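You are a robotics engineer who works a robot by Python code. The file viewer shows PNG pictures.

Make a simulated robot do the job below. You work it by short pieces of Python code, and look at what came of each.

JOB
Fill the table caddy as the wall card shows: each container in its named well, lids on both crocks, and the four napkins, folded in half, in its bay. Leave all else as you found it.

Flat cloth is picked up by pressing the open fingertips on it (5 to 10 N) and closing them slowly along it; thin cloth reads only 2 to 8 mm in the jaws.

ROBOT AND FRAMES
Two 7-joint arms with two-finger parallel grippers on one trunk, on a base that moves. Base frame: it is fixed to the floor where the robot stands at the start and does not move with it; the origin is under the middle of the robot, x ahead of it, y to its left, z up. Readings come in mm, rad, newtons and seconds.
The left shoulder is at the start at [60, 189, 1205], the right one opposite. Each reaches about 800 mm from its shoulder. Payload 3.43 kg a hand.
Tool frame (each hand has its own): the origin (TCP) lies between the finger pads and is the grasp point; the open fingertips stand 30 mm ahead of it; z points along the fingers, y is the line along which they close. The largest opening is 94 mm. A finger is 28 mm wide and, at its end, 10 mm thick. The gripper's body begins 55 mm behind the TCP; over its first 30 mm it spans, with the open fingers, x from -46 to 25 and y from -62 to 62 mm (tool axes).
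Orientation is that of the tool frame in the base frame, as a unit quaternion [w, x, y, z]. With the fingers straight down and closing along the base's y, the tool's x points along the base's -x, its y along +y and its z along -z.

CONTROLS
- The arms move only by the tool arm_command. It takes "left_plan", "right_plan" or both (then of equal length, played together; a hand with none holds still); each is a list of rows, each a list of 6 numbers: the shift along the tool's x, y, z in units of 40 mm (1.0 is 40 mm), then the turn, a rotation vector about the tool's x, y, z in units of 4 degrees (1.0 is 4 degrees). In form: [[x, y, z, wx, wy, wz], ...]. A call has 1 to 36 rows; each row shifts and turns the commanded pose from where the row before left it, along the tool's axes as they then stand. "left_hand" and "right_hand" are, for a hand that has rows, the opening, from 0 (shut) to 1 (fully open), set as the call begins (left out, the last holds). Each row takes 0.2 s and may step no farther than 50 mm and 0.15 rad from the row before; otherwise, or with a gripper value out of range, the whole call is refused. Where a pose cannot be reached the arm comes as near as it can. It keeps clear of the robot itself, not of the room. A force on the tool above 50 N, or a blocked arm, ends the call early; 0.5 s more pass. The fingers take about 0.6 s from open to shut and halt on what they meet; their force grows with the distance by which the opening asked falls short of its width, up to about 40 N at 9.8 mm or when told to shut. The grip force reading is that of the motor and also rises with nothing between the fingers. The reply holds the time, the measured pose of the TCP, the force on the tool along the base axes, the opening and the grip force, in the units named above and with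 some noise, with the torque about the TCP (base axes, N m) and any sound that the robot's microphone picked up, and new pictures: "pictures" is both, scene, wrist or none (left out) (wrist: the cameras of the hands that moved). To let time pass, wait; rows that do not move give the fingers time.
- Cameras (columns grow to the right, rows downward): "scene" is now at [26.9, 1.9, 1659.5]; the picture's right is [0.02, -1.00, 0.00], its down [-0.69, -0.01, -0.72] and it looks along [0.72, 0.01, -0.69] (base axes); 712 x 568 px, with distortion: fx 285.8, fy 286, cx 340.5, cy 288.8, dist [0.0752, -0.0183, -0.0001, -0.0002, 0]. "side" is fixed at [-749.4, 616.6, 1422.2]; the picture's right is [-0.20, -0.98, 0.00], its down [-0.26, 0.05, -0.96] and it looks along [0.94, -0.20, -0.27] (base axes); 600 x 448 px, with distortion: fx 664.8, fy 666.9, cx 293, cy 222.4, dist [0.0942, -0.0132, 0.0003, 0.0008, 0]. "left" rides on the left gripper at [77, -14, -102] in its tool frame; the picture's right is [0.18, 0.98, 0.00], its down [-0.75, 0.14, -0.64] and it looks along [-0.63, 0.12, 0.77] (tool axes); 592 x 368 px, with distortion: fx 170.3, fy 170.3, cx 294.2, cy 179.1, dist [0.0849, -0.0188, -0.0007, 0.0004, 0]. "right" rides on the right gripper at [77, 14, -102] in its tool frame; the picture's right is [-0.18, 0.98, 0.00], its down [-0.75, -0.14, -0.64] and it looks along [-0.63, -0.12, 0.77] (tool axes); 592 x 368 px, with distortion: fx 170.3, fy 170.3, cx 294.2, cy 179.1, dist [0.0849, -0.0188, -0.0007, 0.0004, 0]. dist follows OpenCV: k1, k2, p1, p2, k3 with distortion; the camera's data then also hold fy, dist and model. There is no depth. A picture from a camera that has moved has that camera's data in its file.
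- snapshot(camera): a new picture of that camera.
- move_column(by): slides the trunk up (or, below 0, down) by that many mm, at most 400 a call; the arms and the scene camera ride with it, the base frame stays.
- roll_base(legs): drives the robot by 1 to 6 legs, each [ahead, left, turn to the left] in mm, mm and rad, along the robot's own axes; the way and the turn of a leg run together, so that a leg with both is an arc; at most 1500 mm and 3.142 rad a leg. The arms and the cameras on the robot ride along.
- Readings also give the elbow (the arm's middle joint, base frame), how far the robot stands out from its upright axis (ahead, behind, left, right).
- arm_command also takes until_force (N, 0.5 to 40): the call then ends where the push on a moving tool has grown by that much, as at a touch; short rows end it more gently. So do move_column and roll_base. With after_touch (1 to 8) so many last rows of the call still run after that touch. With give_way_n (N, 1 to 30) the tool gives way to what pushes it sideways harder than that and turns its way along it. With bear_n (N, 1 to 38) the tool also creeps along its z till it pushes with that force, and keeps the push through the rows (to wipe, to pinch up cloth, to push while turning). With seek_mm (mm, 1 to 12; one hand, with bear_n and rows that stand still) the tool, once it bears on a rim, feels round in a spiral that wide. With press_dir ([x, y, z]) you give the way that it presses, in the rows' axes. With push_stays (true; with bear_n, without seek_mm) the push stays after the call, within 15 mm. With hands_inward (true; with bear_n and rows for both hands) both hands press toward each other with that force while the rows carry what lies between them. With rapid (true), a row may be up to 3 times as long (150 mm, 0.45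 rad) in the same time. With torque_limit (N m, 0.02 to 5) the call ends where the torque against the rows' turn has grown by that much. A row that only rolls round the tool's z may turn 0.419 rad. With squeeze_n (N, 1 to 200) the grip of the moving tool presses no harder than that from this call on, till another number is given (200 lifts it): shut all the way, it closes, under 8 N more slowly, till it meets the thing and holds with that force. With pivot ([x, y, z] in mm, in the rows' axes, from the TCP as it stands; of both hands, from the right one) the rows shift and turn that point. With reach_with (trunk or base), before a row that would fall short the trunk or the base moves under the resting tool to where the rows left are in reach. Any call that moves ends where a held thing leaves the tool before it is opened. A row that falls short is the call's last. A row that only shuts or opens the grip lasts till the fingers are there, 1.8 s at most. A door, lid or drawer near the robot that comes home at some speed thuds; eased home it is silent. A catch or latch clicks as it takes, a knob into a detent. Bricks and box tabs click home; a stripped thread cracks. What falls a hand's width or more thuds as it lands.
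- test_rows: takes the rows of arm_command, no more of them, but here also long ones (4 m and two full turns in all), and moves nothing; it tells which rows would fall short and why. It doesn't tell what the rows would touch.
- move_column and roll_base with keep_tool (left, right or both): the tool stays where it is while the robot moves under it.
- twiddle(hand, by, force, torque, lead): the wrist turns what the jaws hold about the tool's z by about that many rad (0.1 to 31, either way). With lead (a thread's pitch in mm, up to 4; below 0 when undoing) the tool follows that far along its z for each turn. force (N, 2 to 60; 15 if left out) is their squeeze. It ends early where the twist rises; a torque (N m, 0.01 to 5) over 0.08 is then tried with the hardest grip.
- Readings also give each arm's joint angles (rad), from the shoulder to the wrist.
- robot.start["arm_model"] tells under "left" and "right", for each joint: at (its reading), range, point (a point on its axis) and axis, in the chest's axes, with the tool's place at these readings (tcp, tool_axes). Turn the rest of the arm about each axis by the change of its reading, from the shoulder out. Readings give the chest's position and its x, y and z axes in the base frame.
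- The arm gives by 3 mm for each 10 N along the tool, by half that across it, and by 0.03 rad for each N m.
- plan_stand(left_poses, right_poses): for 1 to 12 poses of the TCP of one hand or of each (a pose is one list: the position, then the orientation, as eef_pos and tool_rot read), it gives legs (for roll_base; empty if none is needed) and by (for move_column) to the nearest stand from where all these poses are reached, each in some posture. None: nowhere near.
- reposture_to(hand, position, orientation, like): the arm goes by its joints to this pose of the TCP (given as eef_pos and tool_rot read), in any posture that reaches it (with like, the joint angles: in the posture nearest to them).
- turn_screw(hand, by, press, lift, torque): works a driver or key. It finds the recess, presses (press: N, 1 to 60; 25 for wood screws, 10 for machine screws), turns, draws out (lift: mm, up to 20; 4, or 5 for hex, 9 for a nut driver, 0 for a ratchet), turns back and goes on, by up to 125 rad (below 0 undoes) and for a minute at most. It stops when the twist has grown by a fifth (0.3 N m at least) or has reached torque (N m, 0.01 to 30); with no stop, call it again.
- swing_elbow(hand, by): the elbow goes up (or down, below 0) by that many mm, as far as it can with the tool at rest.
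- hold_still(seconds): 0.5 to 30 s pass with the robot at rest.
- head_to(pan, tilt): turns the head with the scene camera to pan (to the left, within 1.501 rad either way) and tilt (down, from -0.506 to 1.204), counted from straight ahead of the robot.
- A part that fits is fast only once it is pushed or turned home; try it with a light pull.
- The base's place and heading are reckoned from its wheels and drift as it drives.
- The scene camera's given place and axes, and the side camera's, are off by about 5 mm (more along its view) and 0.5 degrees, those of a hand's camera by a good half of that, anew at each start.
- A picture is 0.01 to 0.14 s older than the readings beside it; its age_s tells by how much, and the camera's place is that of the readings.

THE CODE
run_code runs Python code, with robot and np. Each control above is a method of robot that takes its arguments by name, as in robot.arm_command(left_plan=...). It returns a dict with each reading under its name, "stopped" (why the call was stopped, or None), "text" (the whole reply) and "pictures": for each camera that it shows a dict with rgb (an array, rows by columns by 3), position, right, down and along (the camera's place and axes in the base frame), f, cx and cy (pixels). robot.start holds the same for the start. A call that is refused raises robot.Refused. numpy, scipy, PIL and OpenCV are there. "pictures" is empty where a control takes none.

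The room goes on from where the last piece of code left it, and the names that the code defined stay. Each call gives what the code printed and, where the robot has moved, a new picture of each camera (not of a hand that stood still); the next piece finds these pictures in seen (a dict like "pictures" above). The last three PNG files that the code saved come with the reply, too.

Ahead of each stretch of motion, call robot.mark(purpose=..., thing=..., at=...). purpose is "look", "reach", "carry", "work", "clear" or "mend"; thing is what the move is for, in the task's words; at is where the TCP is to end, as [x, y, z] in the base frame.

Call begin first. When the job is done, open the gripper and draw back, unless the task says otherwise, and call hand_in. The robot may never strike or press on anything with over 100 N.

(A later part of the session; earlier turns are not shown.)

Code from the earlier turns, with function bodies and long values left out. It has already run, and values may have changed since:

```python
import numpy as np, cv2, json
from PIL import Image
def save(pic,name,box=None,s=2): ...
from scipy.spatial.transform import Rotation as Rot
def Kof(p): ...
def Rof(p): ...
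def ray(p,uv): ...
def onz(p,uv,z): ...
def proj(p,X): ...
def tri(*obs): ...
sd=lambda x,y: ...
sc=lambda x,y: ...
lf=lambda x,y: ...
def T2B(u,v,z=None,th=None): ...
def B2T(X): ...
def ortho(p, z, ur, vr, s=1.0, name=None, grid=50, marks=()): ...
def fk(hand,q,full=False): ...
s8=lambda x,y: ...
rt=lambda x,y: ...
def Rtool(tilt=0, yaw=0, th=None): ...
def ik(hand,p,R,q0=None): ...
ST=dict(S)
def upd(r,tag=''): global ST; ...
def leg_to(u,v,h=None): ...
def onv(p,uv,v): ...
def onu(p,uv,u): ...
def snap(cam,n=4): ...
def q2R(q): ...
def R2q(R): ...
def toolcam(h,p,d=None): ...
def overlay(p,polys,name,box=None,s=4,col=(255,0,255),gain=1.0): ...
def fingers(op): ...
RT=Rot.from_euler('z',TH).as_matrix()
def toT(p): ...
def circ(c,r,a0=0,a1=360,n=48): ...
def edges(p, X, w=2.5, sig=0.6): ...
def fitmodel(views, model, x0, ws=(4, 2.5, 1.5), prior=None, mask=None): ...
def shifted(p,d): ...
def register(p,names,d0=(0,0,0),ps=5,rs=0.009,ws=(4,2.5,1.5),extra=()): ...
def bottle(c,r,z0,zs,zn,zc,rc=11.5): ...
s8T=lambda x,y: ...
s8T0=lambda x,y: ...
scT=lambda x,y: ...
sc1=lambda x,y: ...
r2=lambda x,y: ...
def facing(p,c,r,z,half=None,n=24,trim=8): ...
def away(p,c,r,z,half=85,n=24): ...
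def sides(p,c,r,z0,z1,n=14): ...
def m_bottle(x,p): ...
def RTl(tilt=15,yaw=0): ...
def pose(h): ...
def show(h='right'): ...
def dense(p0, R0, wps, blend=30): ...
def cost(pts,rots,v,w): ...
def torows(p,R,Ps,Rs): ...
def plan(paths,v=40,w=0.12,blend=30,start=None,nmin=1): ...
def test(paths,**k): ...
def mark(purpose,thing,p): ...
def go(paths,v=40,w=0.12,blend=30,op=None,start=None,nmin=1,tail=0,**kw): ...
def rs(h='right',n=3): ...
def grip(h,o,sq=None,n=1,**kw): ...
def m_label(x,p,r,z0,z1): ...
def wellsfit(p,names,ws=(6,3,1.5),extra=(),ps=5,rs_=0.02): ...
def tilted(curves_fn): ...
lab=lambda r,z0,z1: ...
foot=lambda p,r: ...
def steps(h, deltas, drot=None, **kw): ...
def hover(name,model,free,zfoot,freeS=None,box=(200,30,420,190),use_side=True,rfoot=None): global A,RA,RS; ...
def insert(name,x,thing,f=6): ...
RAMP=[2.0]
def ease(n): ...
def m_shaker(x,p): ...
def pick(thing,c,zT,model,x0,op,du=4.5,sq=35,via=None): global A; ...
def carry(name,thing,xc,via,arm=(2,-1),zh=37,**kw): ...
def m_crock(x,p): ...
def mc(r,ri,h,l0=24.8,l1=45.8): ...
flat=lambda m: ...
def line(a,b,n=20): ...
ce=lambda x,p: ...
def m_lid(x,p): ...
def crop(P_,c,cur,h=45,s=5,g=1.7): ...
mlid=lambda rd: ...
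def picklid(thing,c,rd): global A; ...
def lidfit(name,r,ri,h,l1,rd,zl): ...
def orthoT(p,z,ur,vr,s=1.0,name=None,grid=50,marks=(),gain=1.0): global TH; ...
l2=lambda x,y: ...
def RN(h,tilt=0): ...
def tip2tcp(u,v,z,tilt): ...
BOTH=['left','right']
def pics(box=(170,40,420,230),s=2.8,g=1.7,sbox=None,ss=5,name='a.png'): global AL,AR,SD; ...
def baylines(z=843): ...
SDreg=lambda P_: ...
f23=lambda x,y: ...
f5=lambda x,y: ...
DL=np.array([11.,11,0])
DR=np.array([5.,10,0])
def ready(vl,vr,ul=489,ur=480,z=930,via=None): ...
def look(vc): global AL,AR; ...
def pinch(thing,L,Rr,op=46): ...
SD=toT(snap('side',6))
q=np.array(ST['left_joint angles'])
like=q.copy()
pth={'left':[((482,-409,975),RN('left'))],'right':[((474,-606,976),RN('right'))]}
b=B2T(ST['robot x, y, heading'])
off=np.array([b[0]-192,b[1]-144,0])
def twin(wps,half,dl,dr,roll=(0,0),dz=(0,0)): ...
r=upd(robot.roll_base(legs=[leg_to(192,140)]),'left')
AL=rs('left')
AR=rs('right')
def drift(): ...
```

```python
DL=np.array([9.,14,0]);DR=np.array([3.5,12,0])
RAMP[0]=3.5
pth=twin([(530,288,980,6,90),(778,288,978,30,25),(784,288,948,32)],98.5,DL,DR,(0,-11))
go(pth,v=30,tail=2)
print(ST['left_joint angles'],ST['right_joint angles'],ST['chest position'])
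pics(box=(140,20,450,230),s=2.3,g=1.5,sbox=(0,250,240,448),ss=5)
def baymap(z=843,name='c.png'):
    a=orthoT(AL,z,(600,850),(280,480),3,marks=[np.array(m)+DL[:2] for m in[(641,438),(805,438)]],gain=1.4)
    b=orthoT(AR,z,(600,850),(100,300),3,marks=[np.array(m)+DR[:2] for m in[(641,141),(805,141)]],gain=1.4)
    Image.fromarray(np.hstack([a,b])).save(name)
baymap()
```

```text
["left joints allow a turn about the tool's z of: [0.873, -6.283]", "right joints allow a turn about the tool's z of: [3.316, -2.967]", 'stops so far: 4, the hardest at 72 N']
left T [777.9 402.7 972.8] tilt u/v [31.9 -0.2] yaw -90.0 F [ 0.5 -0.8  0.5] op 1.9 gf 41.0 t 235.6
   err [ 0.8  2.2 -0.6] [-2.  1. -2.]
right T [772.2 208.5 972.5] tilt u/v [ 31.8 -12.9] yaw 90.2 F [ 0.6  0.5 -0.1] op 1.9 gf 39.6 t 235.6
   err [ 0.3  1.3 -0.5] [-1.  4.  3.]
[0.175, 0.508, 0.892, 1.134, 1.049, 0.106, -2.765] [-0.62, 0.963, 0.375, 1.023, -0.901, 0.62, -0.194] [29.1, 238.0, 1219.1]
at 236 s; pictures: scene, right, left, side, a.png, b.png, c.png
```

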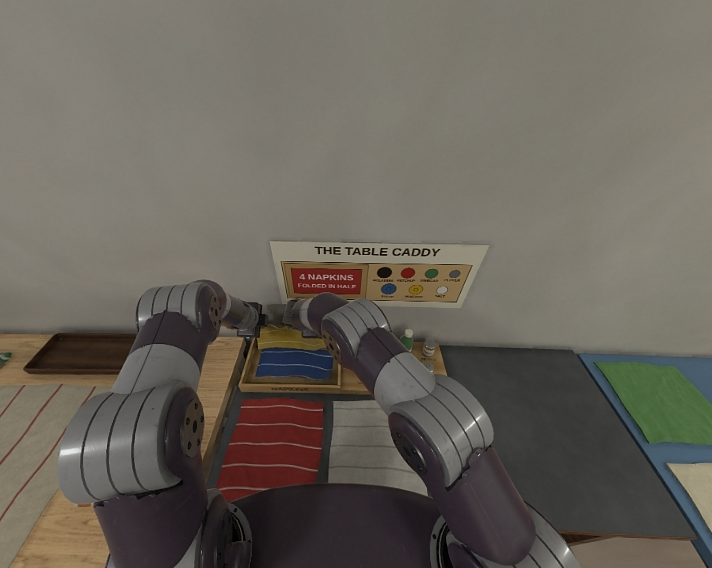

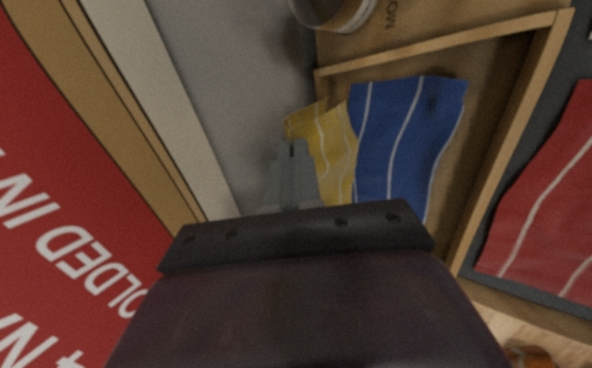

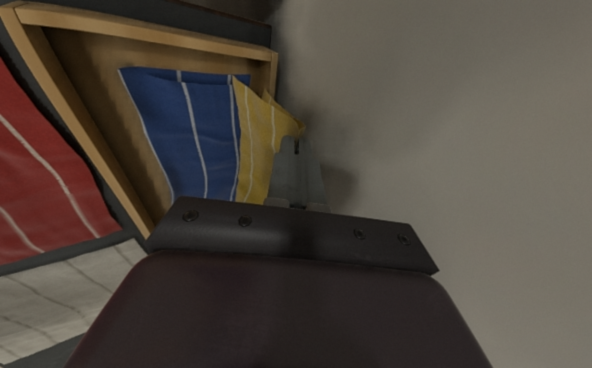

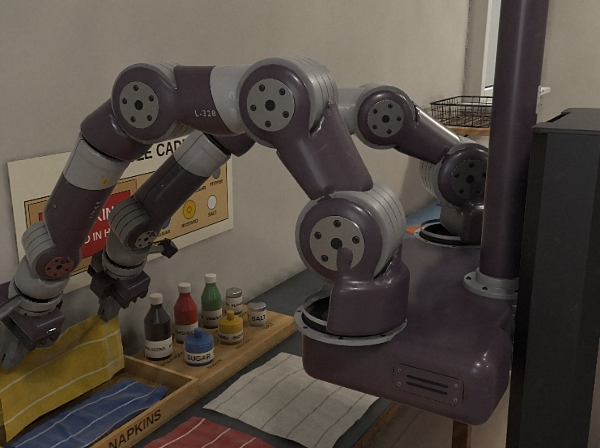

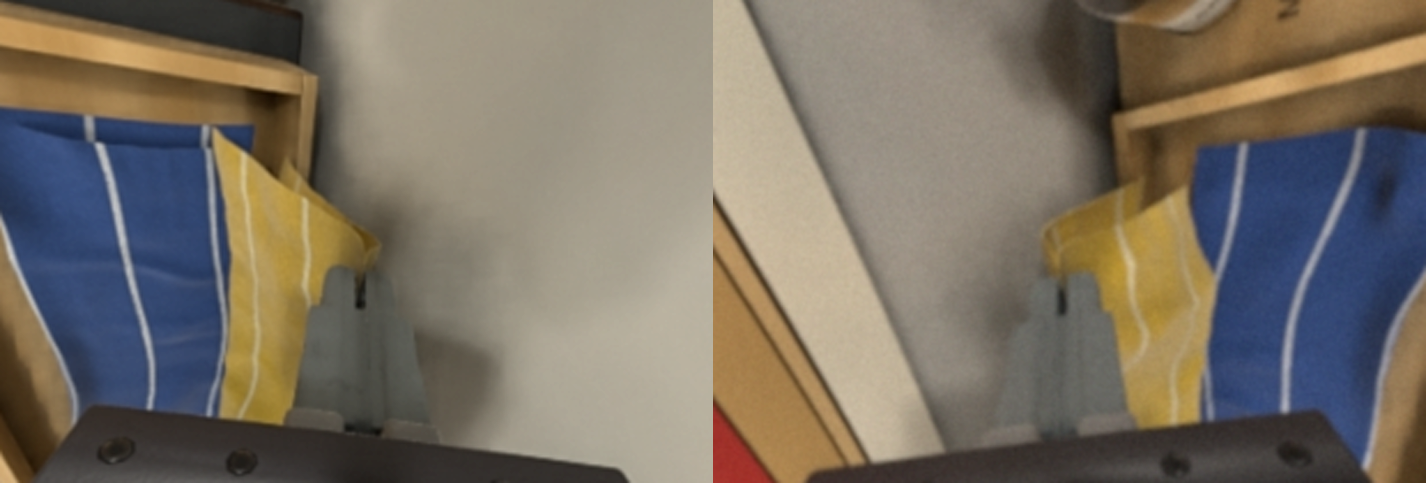

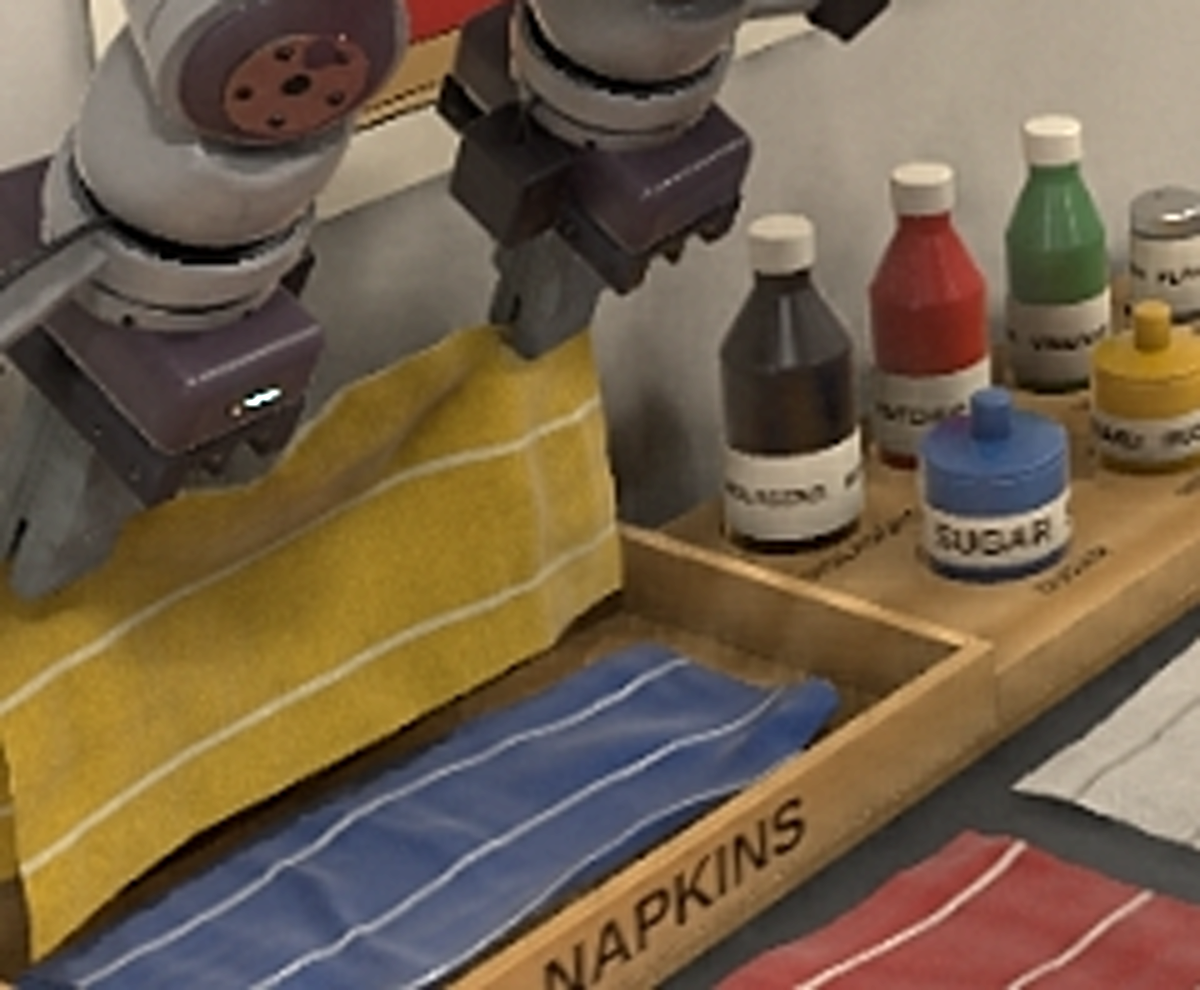

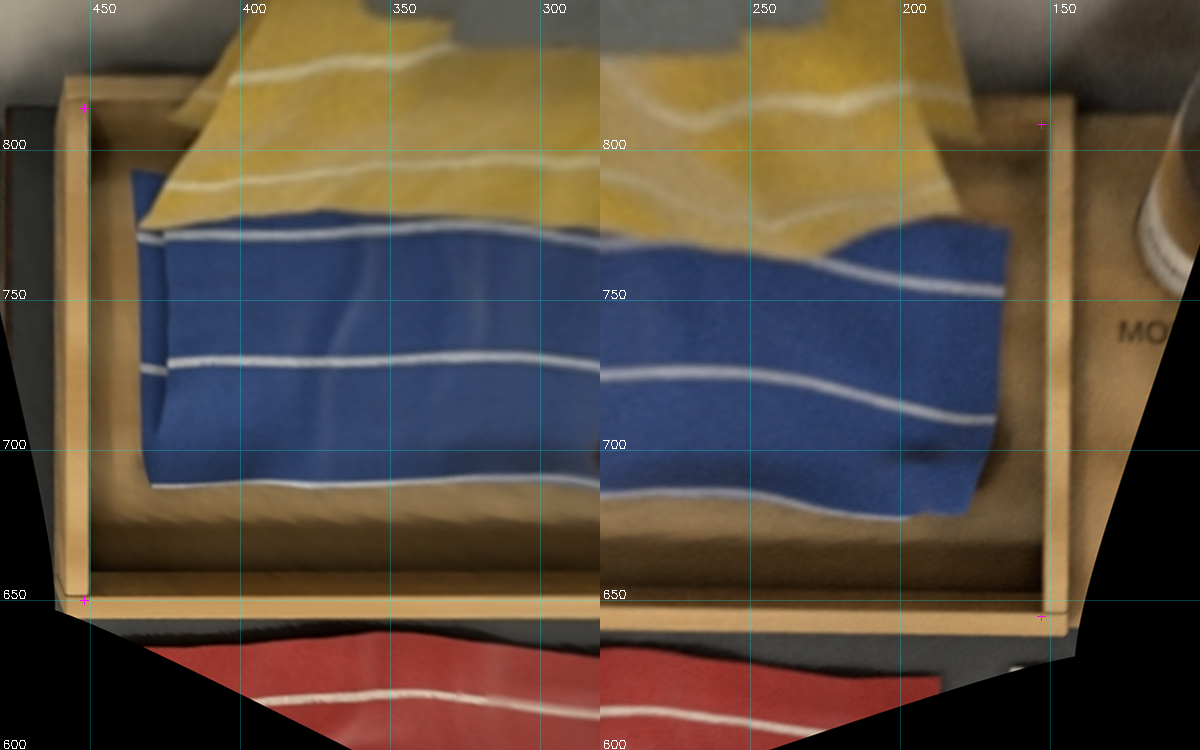

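```python
import inspect
show('left'); show('right')
print(DL, DR, RAMP)
pics(box=(140,20,450,230),s=2.3,sbox=(0,290,240,448),ss=5)
```

```text
left T [777.9 402.7 972.8] tilt u/v [31.9 -0.2] yaw -90.0 F [ 0.5 -0.8  0.5] op 1.9 gf 41.0 t 235.6
right T [772.2 208.5 972.5] tilt u/v [ 31.8 -12.9] yaw 90.2 F [ 0.6  0.5 -0.1] op 1.9 gf 39.6 t 235.6
[ 9. 14.  0.] [ 3.5 12.   0. ] [3.5]
at 236 s; pictures: a.png, b.png
```

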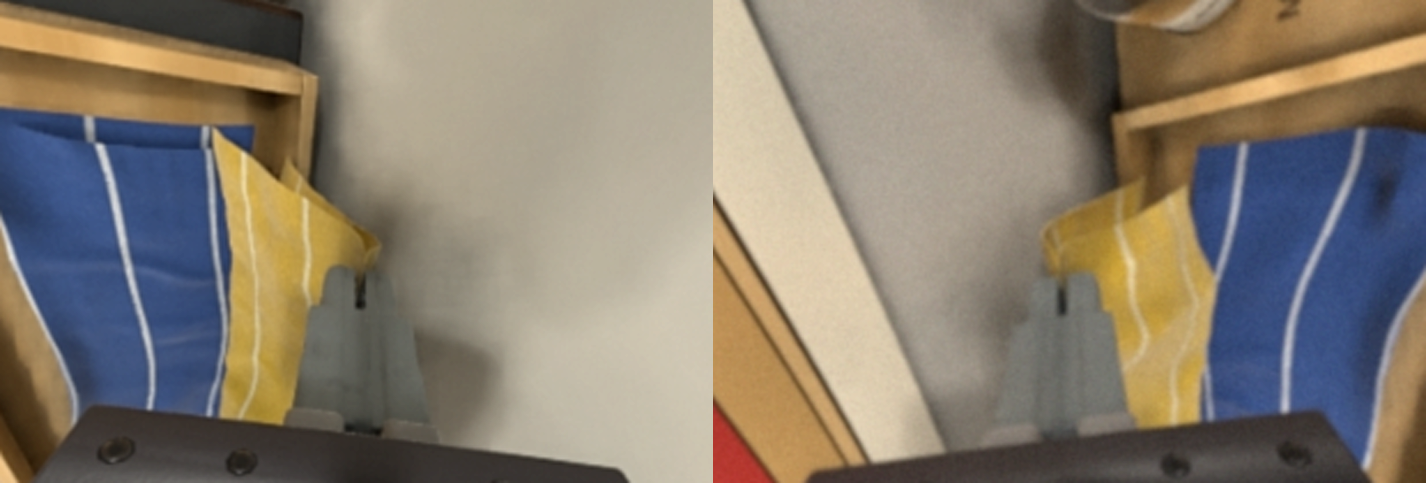

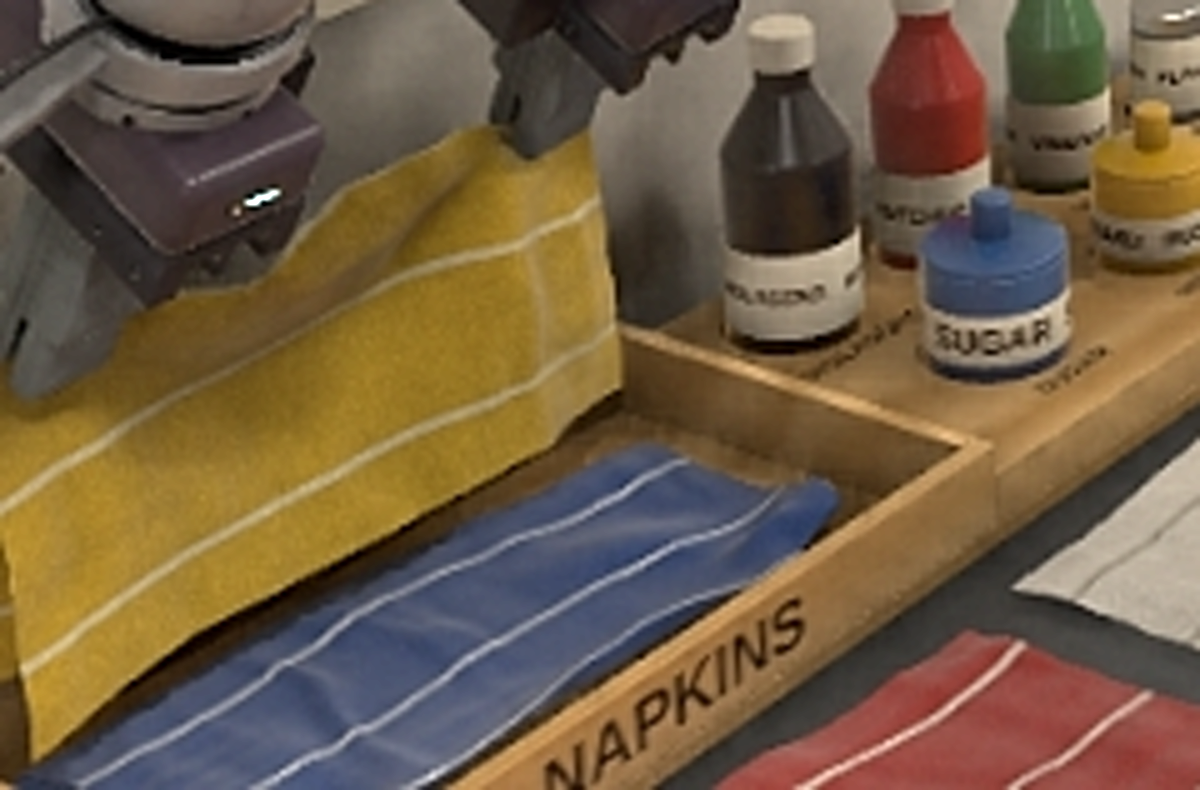

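```python
def lp(x,y): return (x/2.3+140,y/2.3+20)
def rp(x,y): return ((x-713)/2.3+140,y/2.3+20)
def sp(x,y): return (x/5,y/5+290)
for z in (815,825,835,843):
    print(z,'L near',onz(AL,lp(215,128),z),'L far',onz(AL,lp(291,157),z),'R near',onz(AR,rp(1187,184),z),'R far',onz(AR,rp(1143,177),z))
print('rim L',onz(AL,lp(316,76),843),onz(AL,lp(299,92),843),'rim R',onz(AR,rp(1114,114),843),onz(AR,rp(1129,128),843))
print('blue', onz(AL,lp(254,126),811), onz(AR,rp(1198,149),811))
```

```text
815 L near [784.2 427.1 815. ] L far [827.6 416.1 815. ] R near [788.4 183.1 815. ] R far [815.3 176.1 815. ]
825 L near [781.2 429.4 825. ] L far [822.7 418.8 825. ] R near [784.8 181.9 825. ] R far [810.6 175.1 825. ]
835 L near [778.1 431.7 835. ] L far [817.8 421.6 835. ] R near [781.3 180.6 835. ] R far [806.  174.1 835. ]
843 L near [775.6 433.5 843. ] L far [813.9 423.8 843. ] R near [778.4 179.6 843. ] R far [802.3 173.3 843. ]
rim L [824.2 458.2 843. ] [816.  451.3 843. ] rim R [816.1 142.5 843. ] [808.3 150.  843. ]
blue [806.5 428.9 811. ] [783.5 166.9 811. ]
at 236 s; pictures: none, as the robot has not moved
```

```python
RAMP[0]=2
P=twin([(785,285,937,32,5),(793,284,923,32,5),(773,284,916,31,12),(747,284,896,28)],98.5,DL,DR,(0,-11))
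test(P,v=10)
P2=twin([(785,285,937,32,5),(793,284,923,32,5),(773,284,916,31,12),(747,284,896,28,12),(712,284,863,26,15),(680,284,830,24)],98.5,DL,DR,(0,-11))
test(P2,v=14)
```

```text
10 rows: every row is in reach
14 rows: every row is in reach
at 236 s; pictures: scene, side
```

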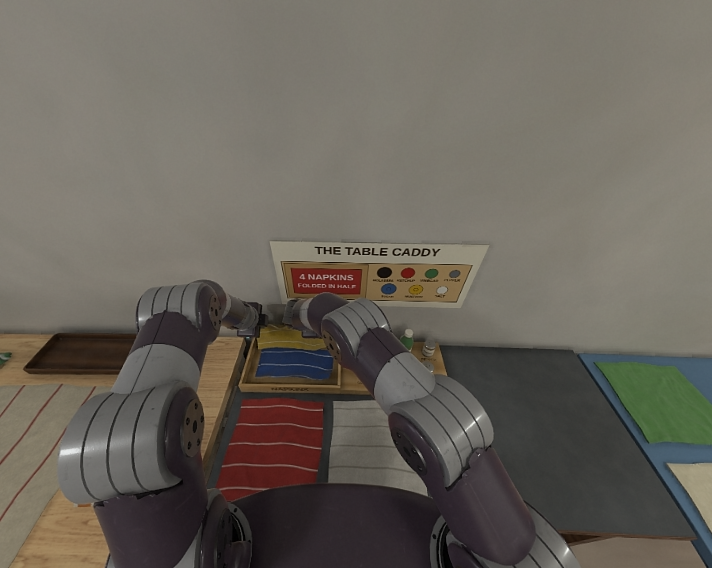

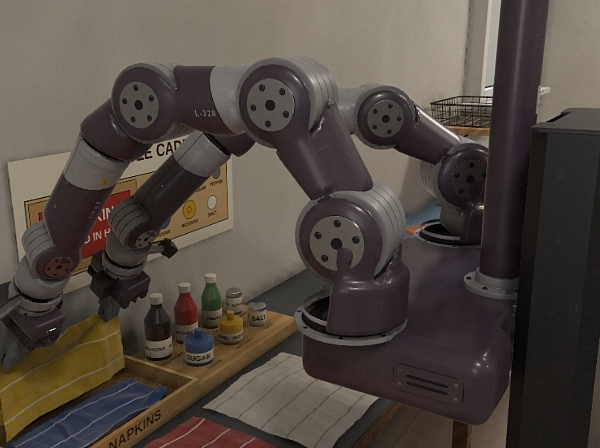

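```python
mark('carry','yellow napkin',P['right'][-1][0])
go(P,v=10)
pics(box=(140,20,450,230),s=2.3,sbox=(0,290,240,448),ss=5)
```

```text
["left joints allow a turn about the tool's z of: [1.047, -6.283]", "right joints allow a turn about the tool's z of: [3.491, -2.967]", 'stops so far: 4, the hardest at 72 N']
left T [742.5 397.6 921.8] tilt u/v [27.9 -0.3] yaw -90.1 F [ 0.3 -0.9  0.9] op 1.9 gf 40.1 t 238.8
   err [ 0.6  1.1 -0.7] [-3.  2. -3.]
right T [737.6 203.5 921.6] tilt u/v [ 28.1 -12.5] yaw 89.7 F [0.8 0.5 0. ] op 1.9 gf 40.2 t 238.8
   err [ 0.9  0.3 -0.4] [ 1. -2. -5.]
at 239 s; pictures: scene, right, left, side, a.png, b.png
```

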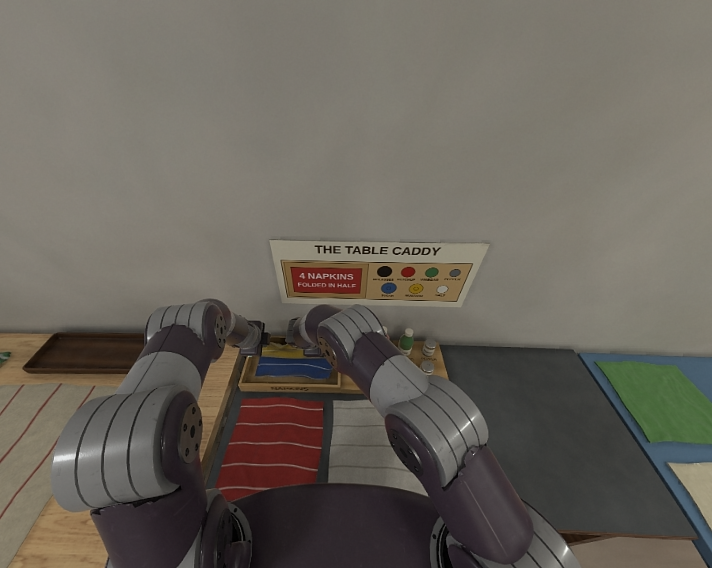

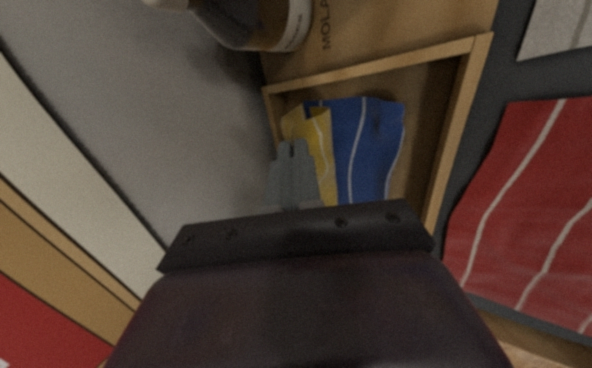

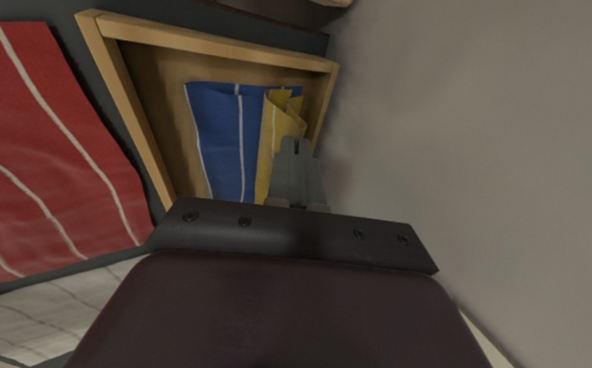

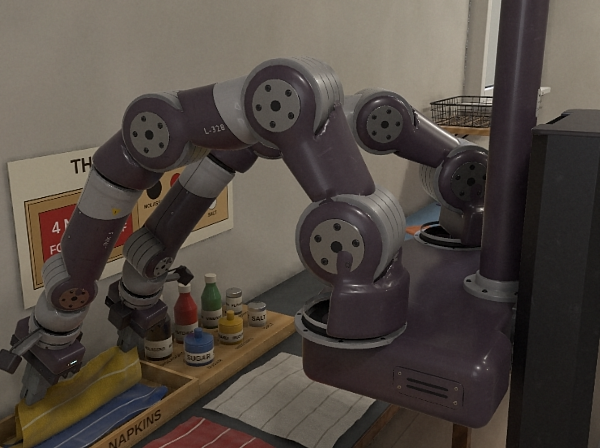

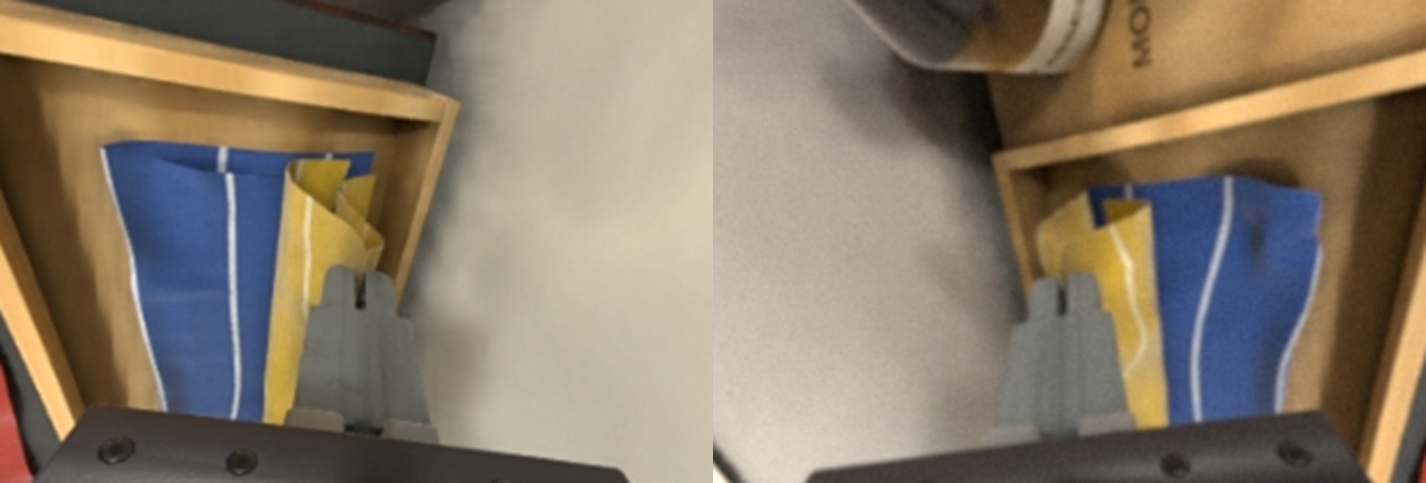

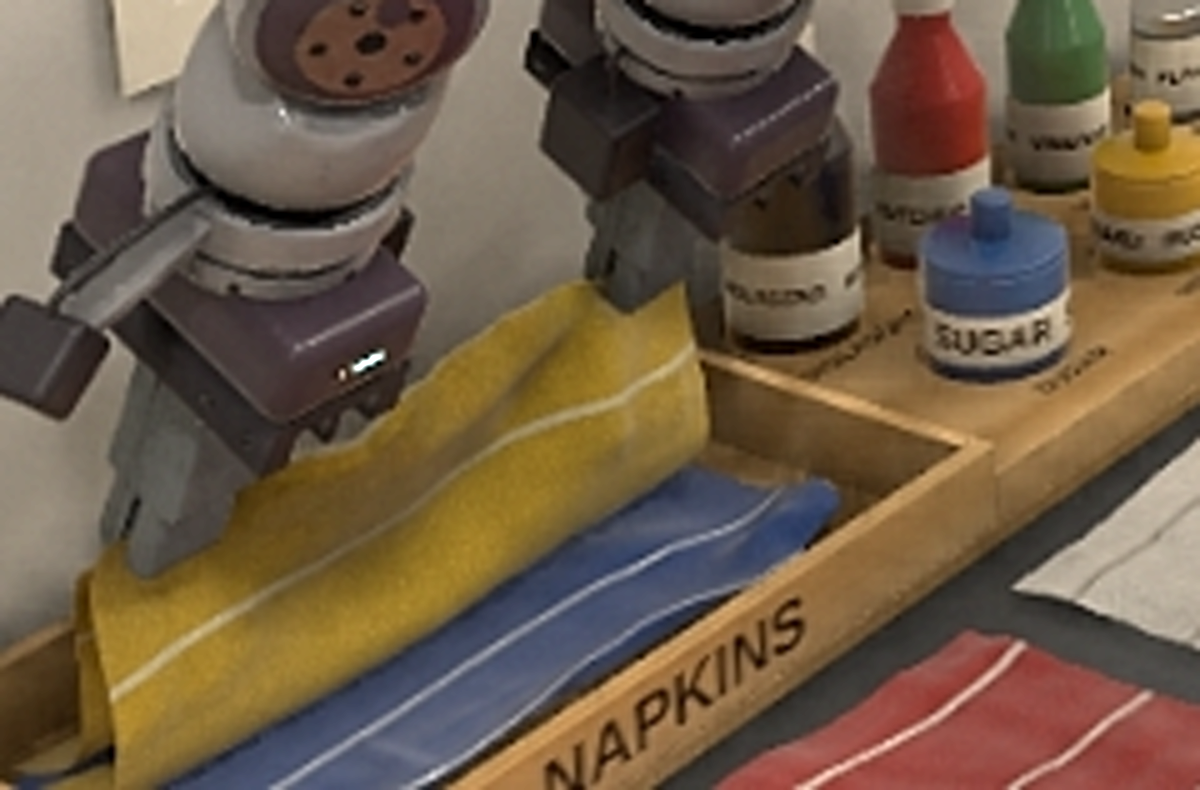

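```python
print('L: blue back',onz(AL,lp(374,152),810)-DL,'blue fold',onz(AL,lp(102,148),815)-DL,'yellow near edge',onz(AL,lp(350,160),814)-DL,'far',onz(AL,lp(376,176),816)-DL)
print('R: blue back',onz(AR,rp(1089,188),810)-DR,'blue fold',onz(AR,rp(1320,194),820)-DR,'yellow near edge',onz(AR,rp(1104,200),814)-DR,'far',onz(AR,rp(1087,192),816)-DR)
baymap(812)
```

```text
L: blue back [797.  414.9 810. ] blue fold [675.9 408.3 815. ] yellow near edge [781.4 411.5 814. ] far [797.3 405.5 816. ]
R: blue back [778.1 155.  810. ] blue fold [672.7 170.  820. ] yellow near edge [768.1 161.3 814. ] far [776.3 156.1 816. ]
at 239 s; pictures: c.png
```

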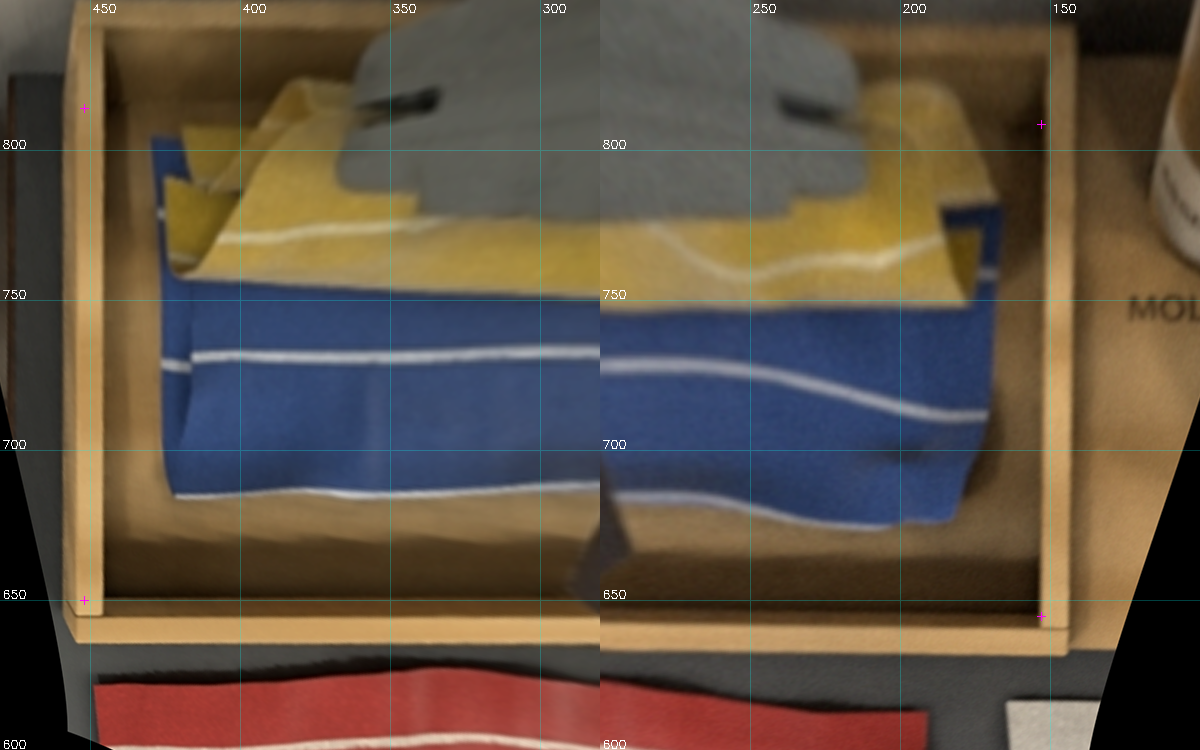

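```python
P=twin([(711,284,864,24,15),(677,284,831,20)],98.5,DL,DR,(0,-11))
test(P,v=14)
go(P,v=14)
assert not ST['stopped']
mark('clear','yellow napkin',(640,186,935))
grip(BOTH,21,200)
pics(box=(140,20,450,230),s=2.3,sbox=(0,290,240,448),ss=5)
```

```text
9 rows: every row is in reach
["left joints allow a turn about the tool's z of: [1.047, -6.283]", "right joints allow a turn about the tool's z of: [3.316, -2.967]", 'stops so far: 4, the hardest at 72 N']
left T [676.3 396.7 859.4] tilt u/v [20.2  0.1] yaw -89.7 F [ 0.3 -0.7  0.8] op 1.9 gf 40.3 t 241.0
   err [0.6 0.2 0.2] [-1. -4.  5.]
right T [671.1 203.8 858.4] tilt u/v [ 20.3 -12. ] yaw 90.2 F [0.6 0.3 0.6] op 1.9 gf 39.9 t 241.0
   err [ 0.7  0.5 -0.3] [-5. -5.  2.]
left T [676.6 396.5 859.2] tilt u/v [20.1  0.1] yaw -89.7 F [ 0.2 -0.5  0.5] op 20.8 gf 0.0 t 241.6
right T [671.2 203.4 858. ] tilt u/v [ 20.1 -12.1] yaw 90.2 F [0.6 0.3 0.3] op 21.1 gf 0.0 t 241.6
at 242 s; pictures: scene, right, left, side, a.png, b.png
```

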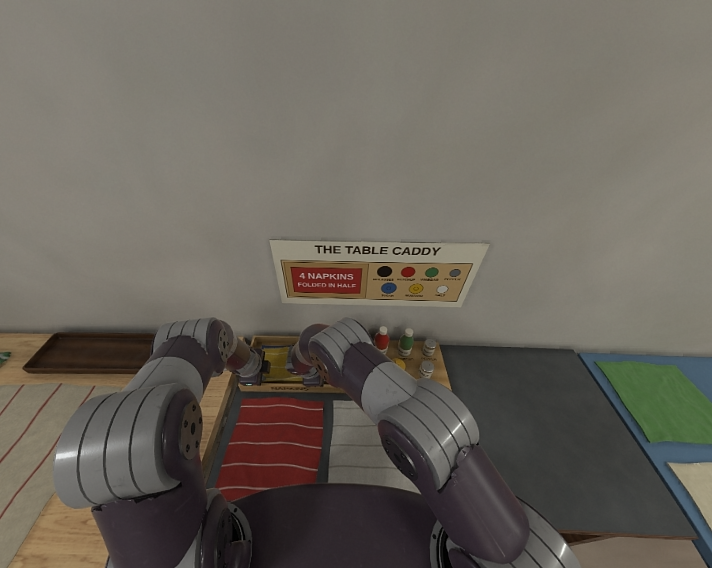

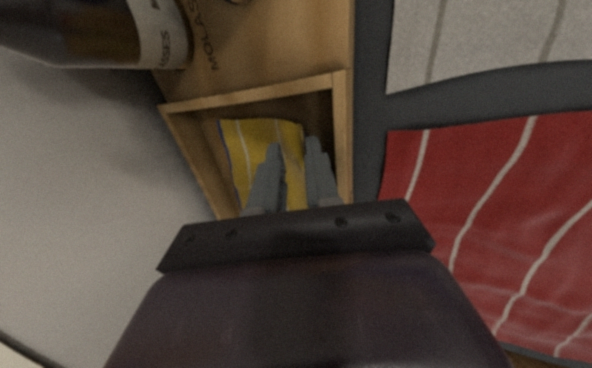

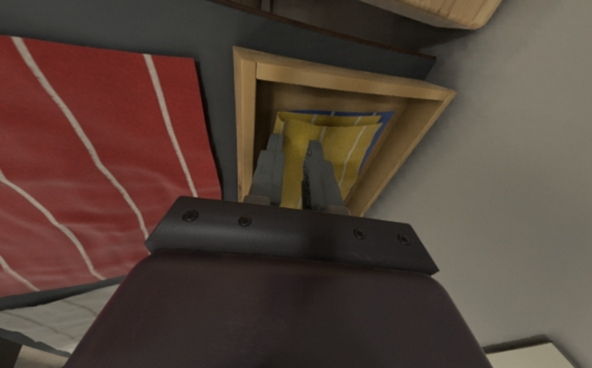

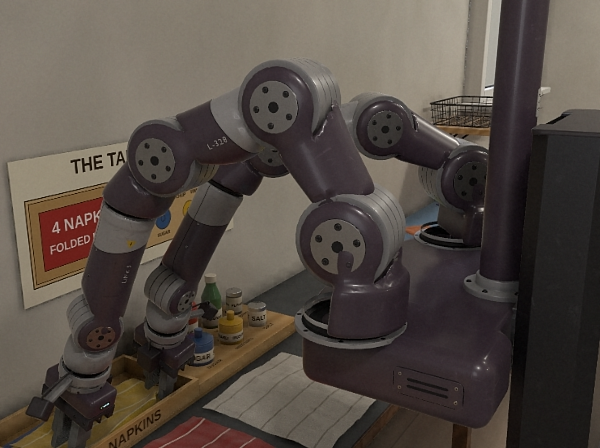

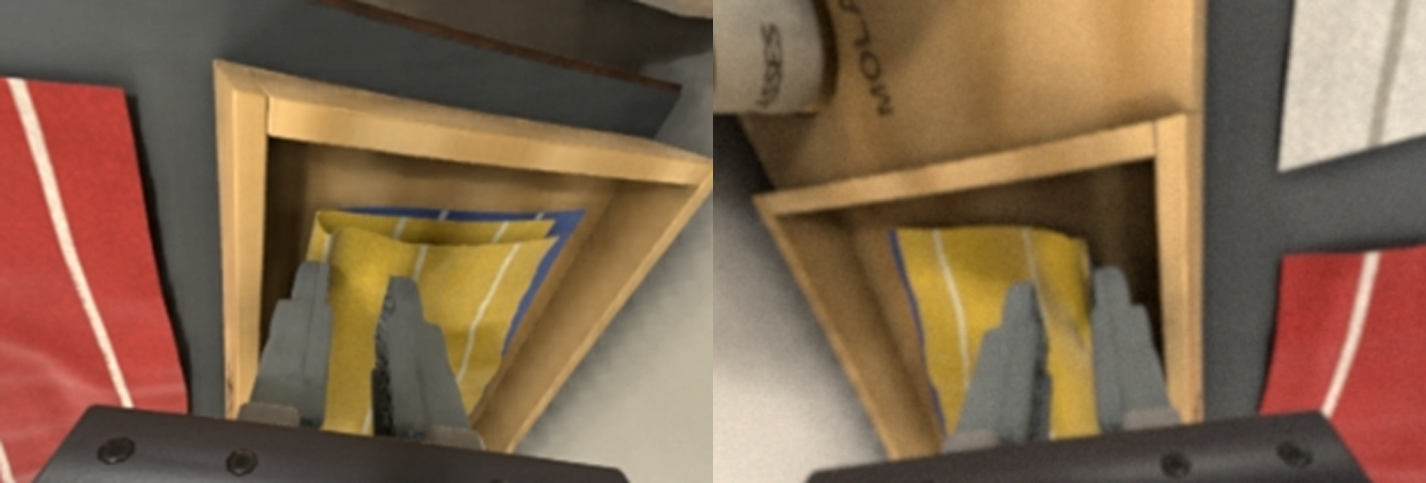

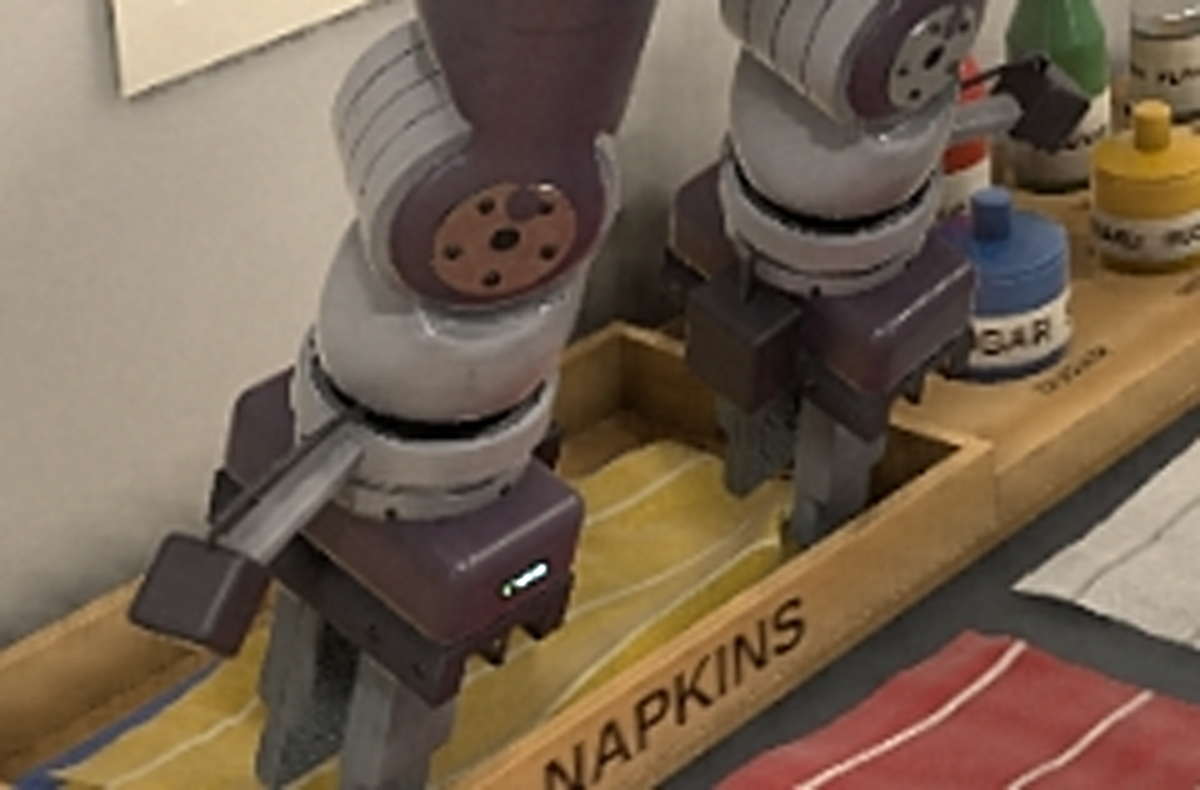

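```python
SC=toT(snap('scene',3))
a=orthoT(AR,800,(330,660),(-120,460),2,gain=1.3)
b=orthoT(SC,800,(330,660),(-120,460),2,gain=1.5)
Image.fromarray(np.vstack([a,b])).save('a.png')
c=orthoT(SD,800,(330,660),(-120,460),2,gain=1.5)
d=orthoT(AL,800,(330,660),(-120,460),2,gain=1.5)
Image.fromarray(np.vstack([c,d])).save('b.png')
print(ST['left_joints'] if 'left_joints' in ST else [k for k in ST])
```

```text
['stopped', 'text', 't', 'left_eef_pos', 'left_tool_rot', 'left_ft_force', 'left_torque', 'left_opening', 'left_grasp_force', 'left_joint angles', 'left_elbow', 'right_eef_pos', 'right_tool_rot', 'right_ft_force', 'right_torque', 'right_opening', 'right_grasp_force', 'right_joint angles', 'right_elbow', 'trunk travel left (down, up)', 'robot x, y, heading', 'stands out', 'chest position', 'chest axes', 'head pan, tilt', 'pictures', 'arm_model', "left joints allow a turn about the tool's z of", "right joints allow a turn about the tool's z of", 'left_mean force', 'right_mean force', 'stopped in row 13 (right hand)', 'stopped in row 5 (right hand)', 'stopped in row 12 (right hand)', 'stopped in row 11 (right hand)', 'stopped in row 10 (right hand)', 'stopped in row 9 (right hand)', 'stops so far', 'stopped in row 4 (right hand)', 'stopped in row 6 (right hand)', 'stopped in row 1 (right hand)']
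at 242 s; pictures: a.png, b.png
```

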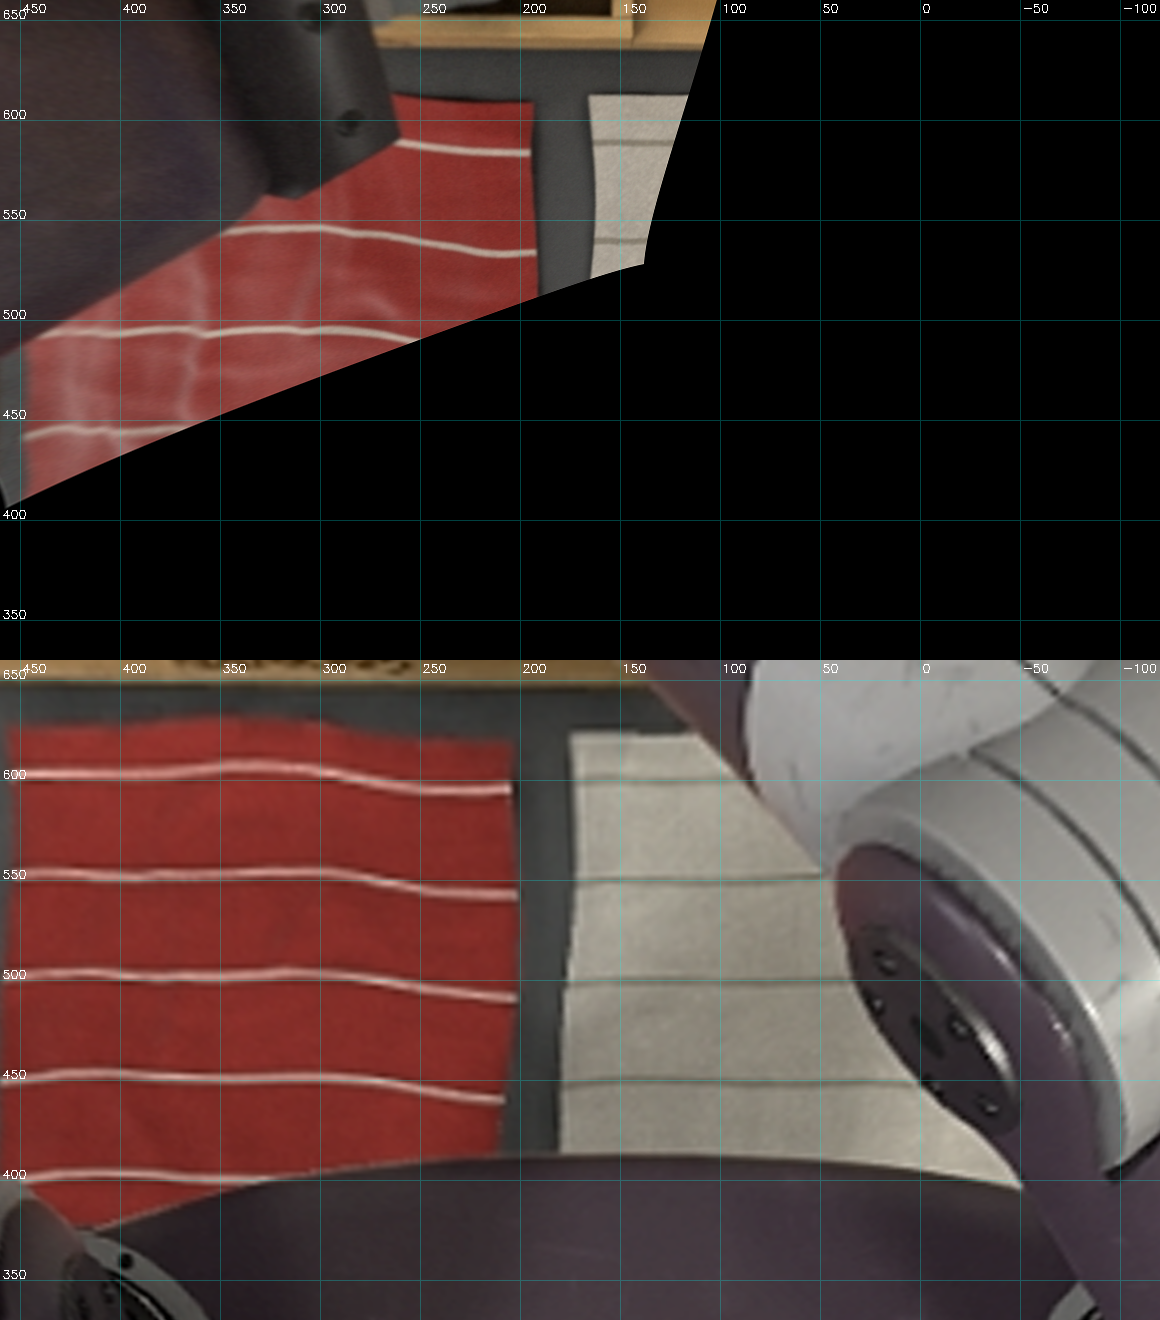

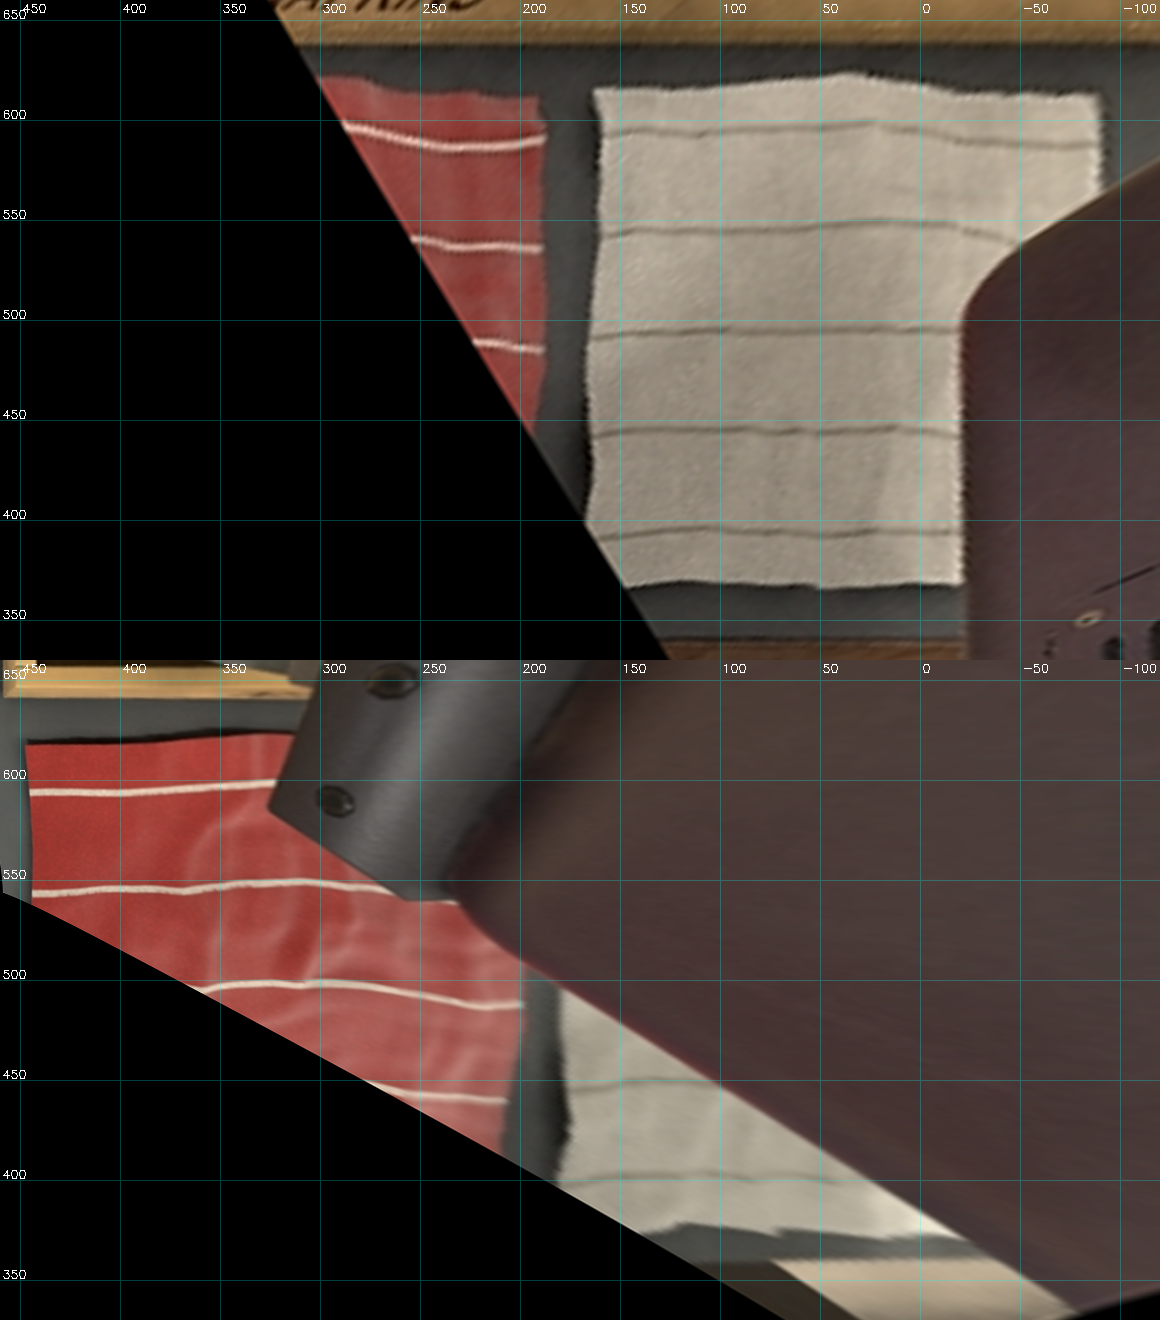

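```python
RAMP[0]=3.5
P=twin([(668,284,857,20,12),(635,280,908,14,45)],98.5,DL,DR,(0,-11))
P['right'][1]=(P['right'][1][0],twin([(635,280,908,14,45)],98.5,DL,DR,(0,-8))['right'][0][1],45)
Q=ready(150,-58,494,486,925)
for h in P: P[h]+=Q[h]
test(P,v=34)
print(ST['left_joint angles'],ST['right_joint angles'],ST['chest position'])
```

```text
14 rows: every row is in reach
[0.185, 0.489, 1.29, 0.965, 0.89, 0.077, -2.625] [-0.695, 1.042, 0.468, 1.145, -0.873, 0.499, -0.068] [28.5, 237.9, 1215.5]
at 242 s; pictures: scene, side
```

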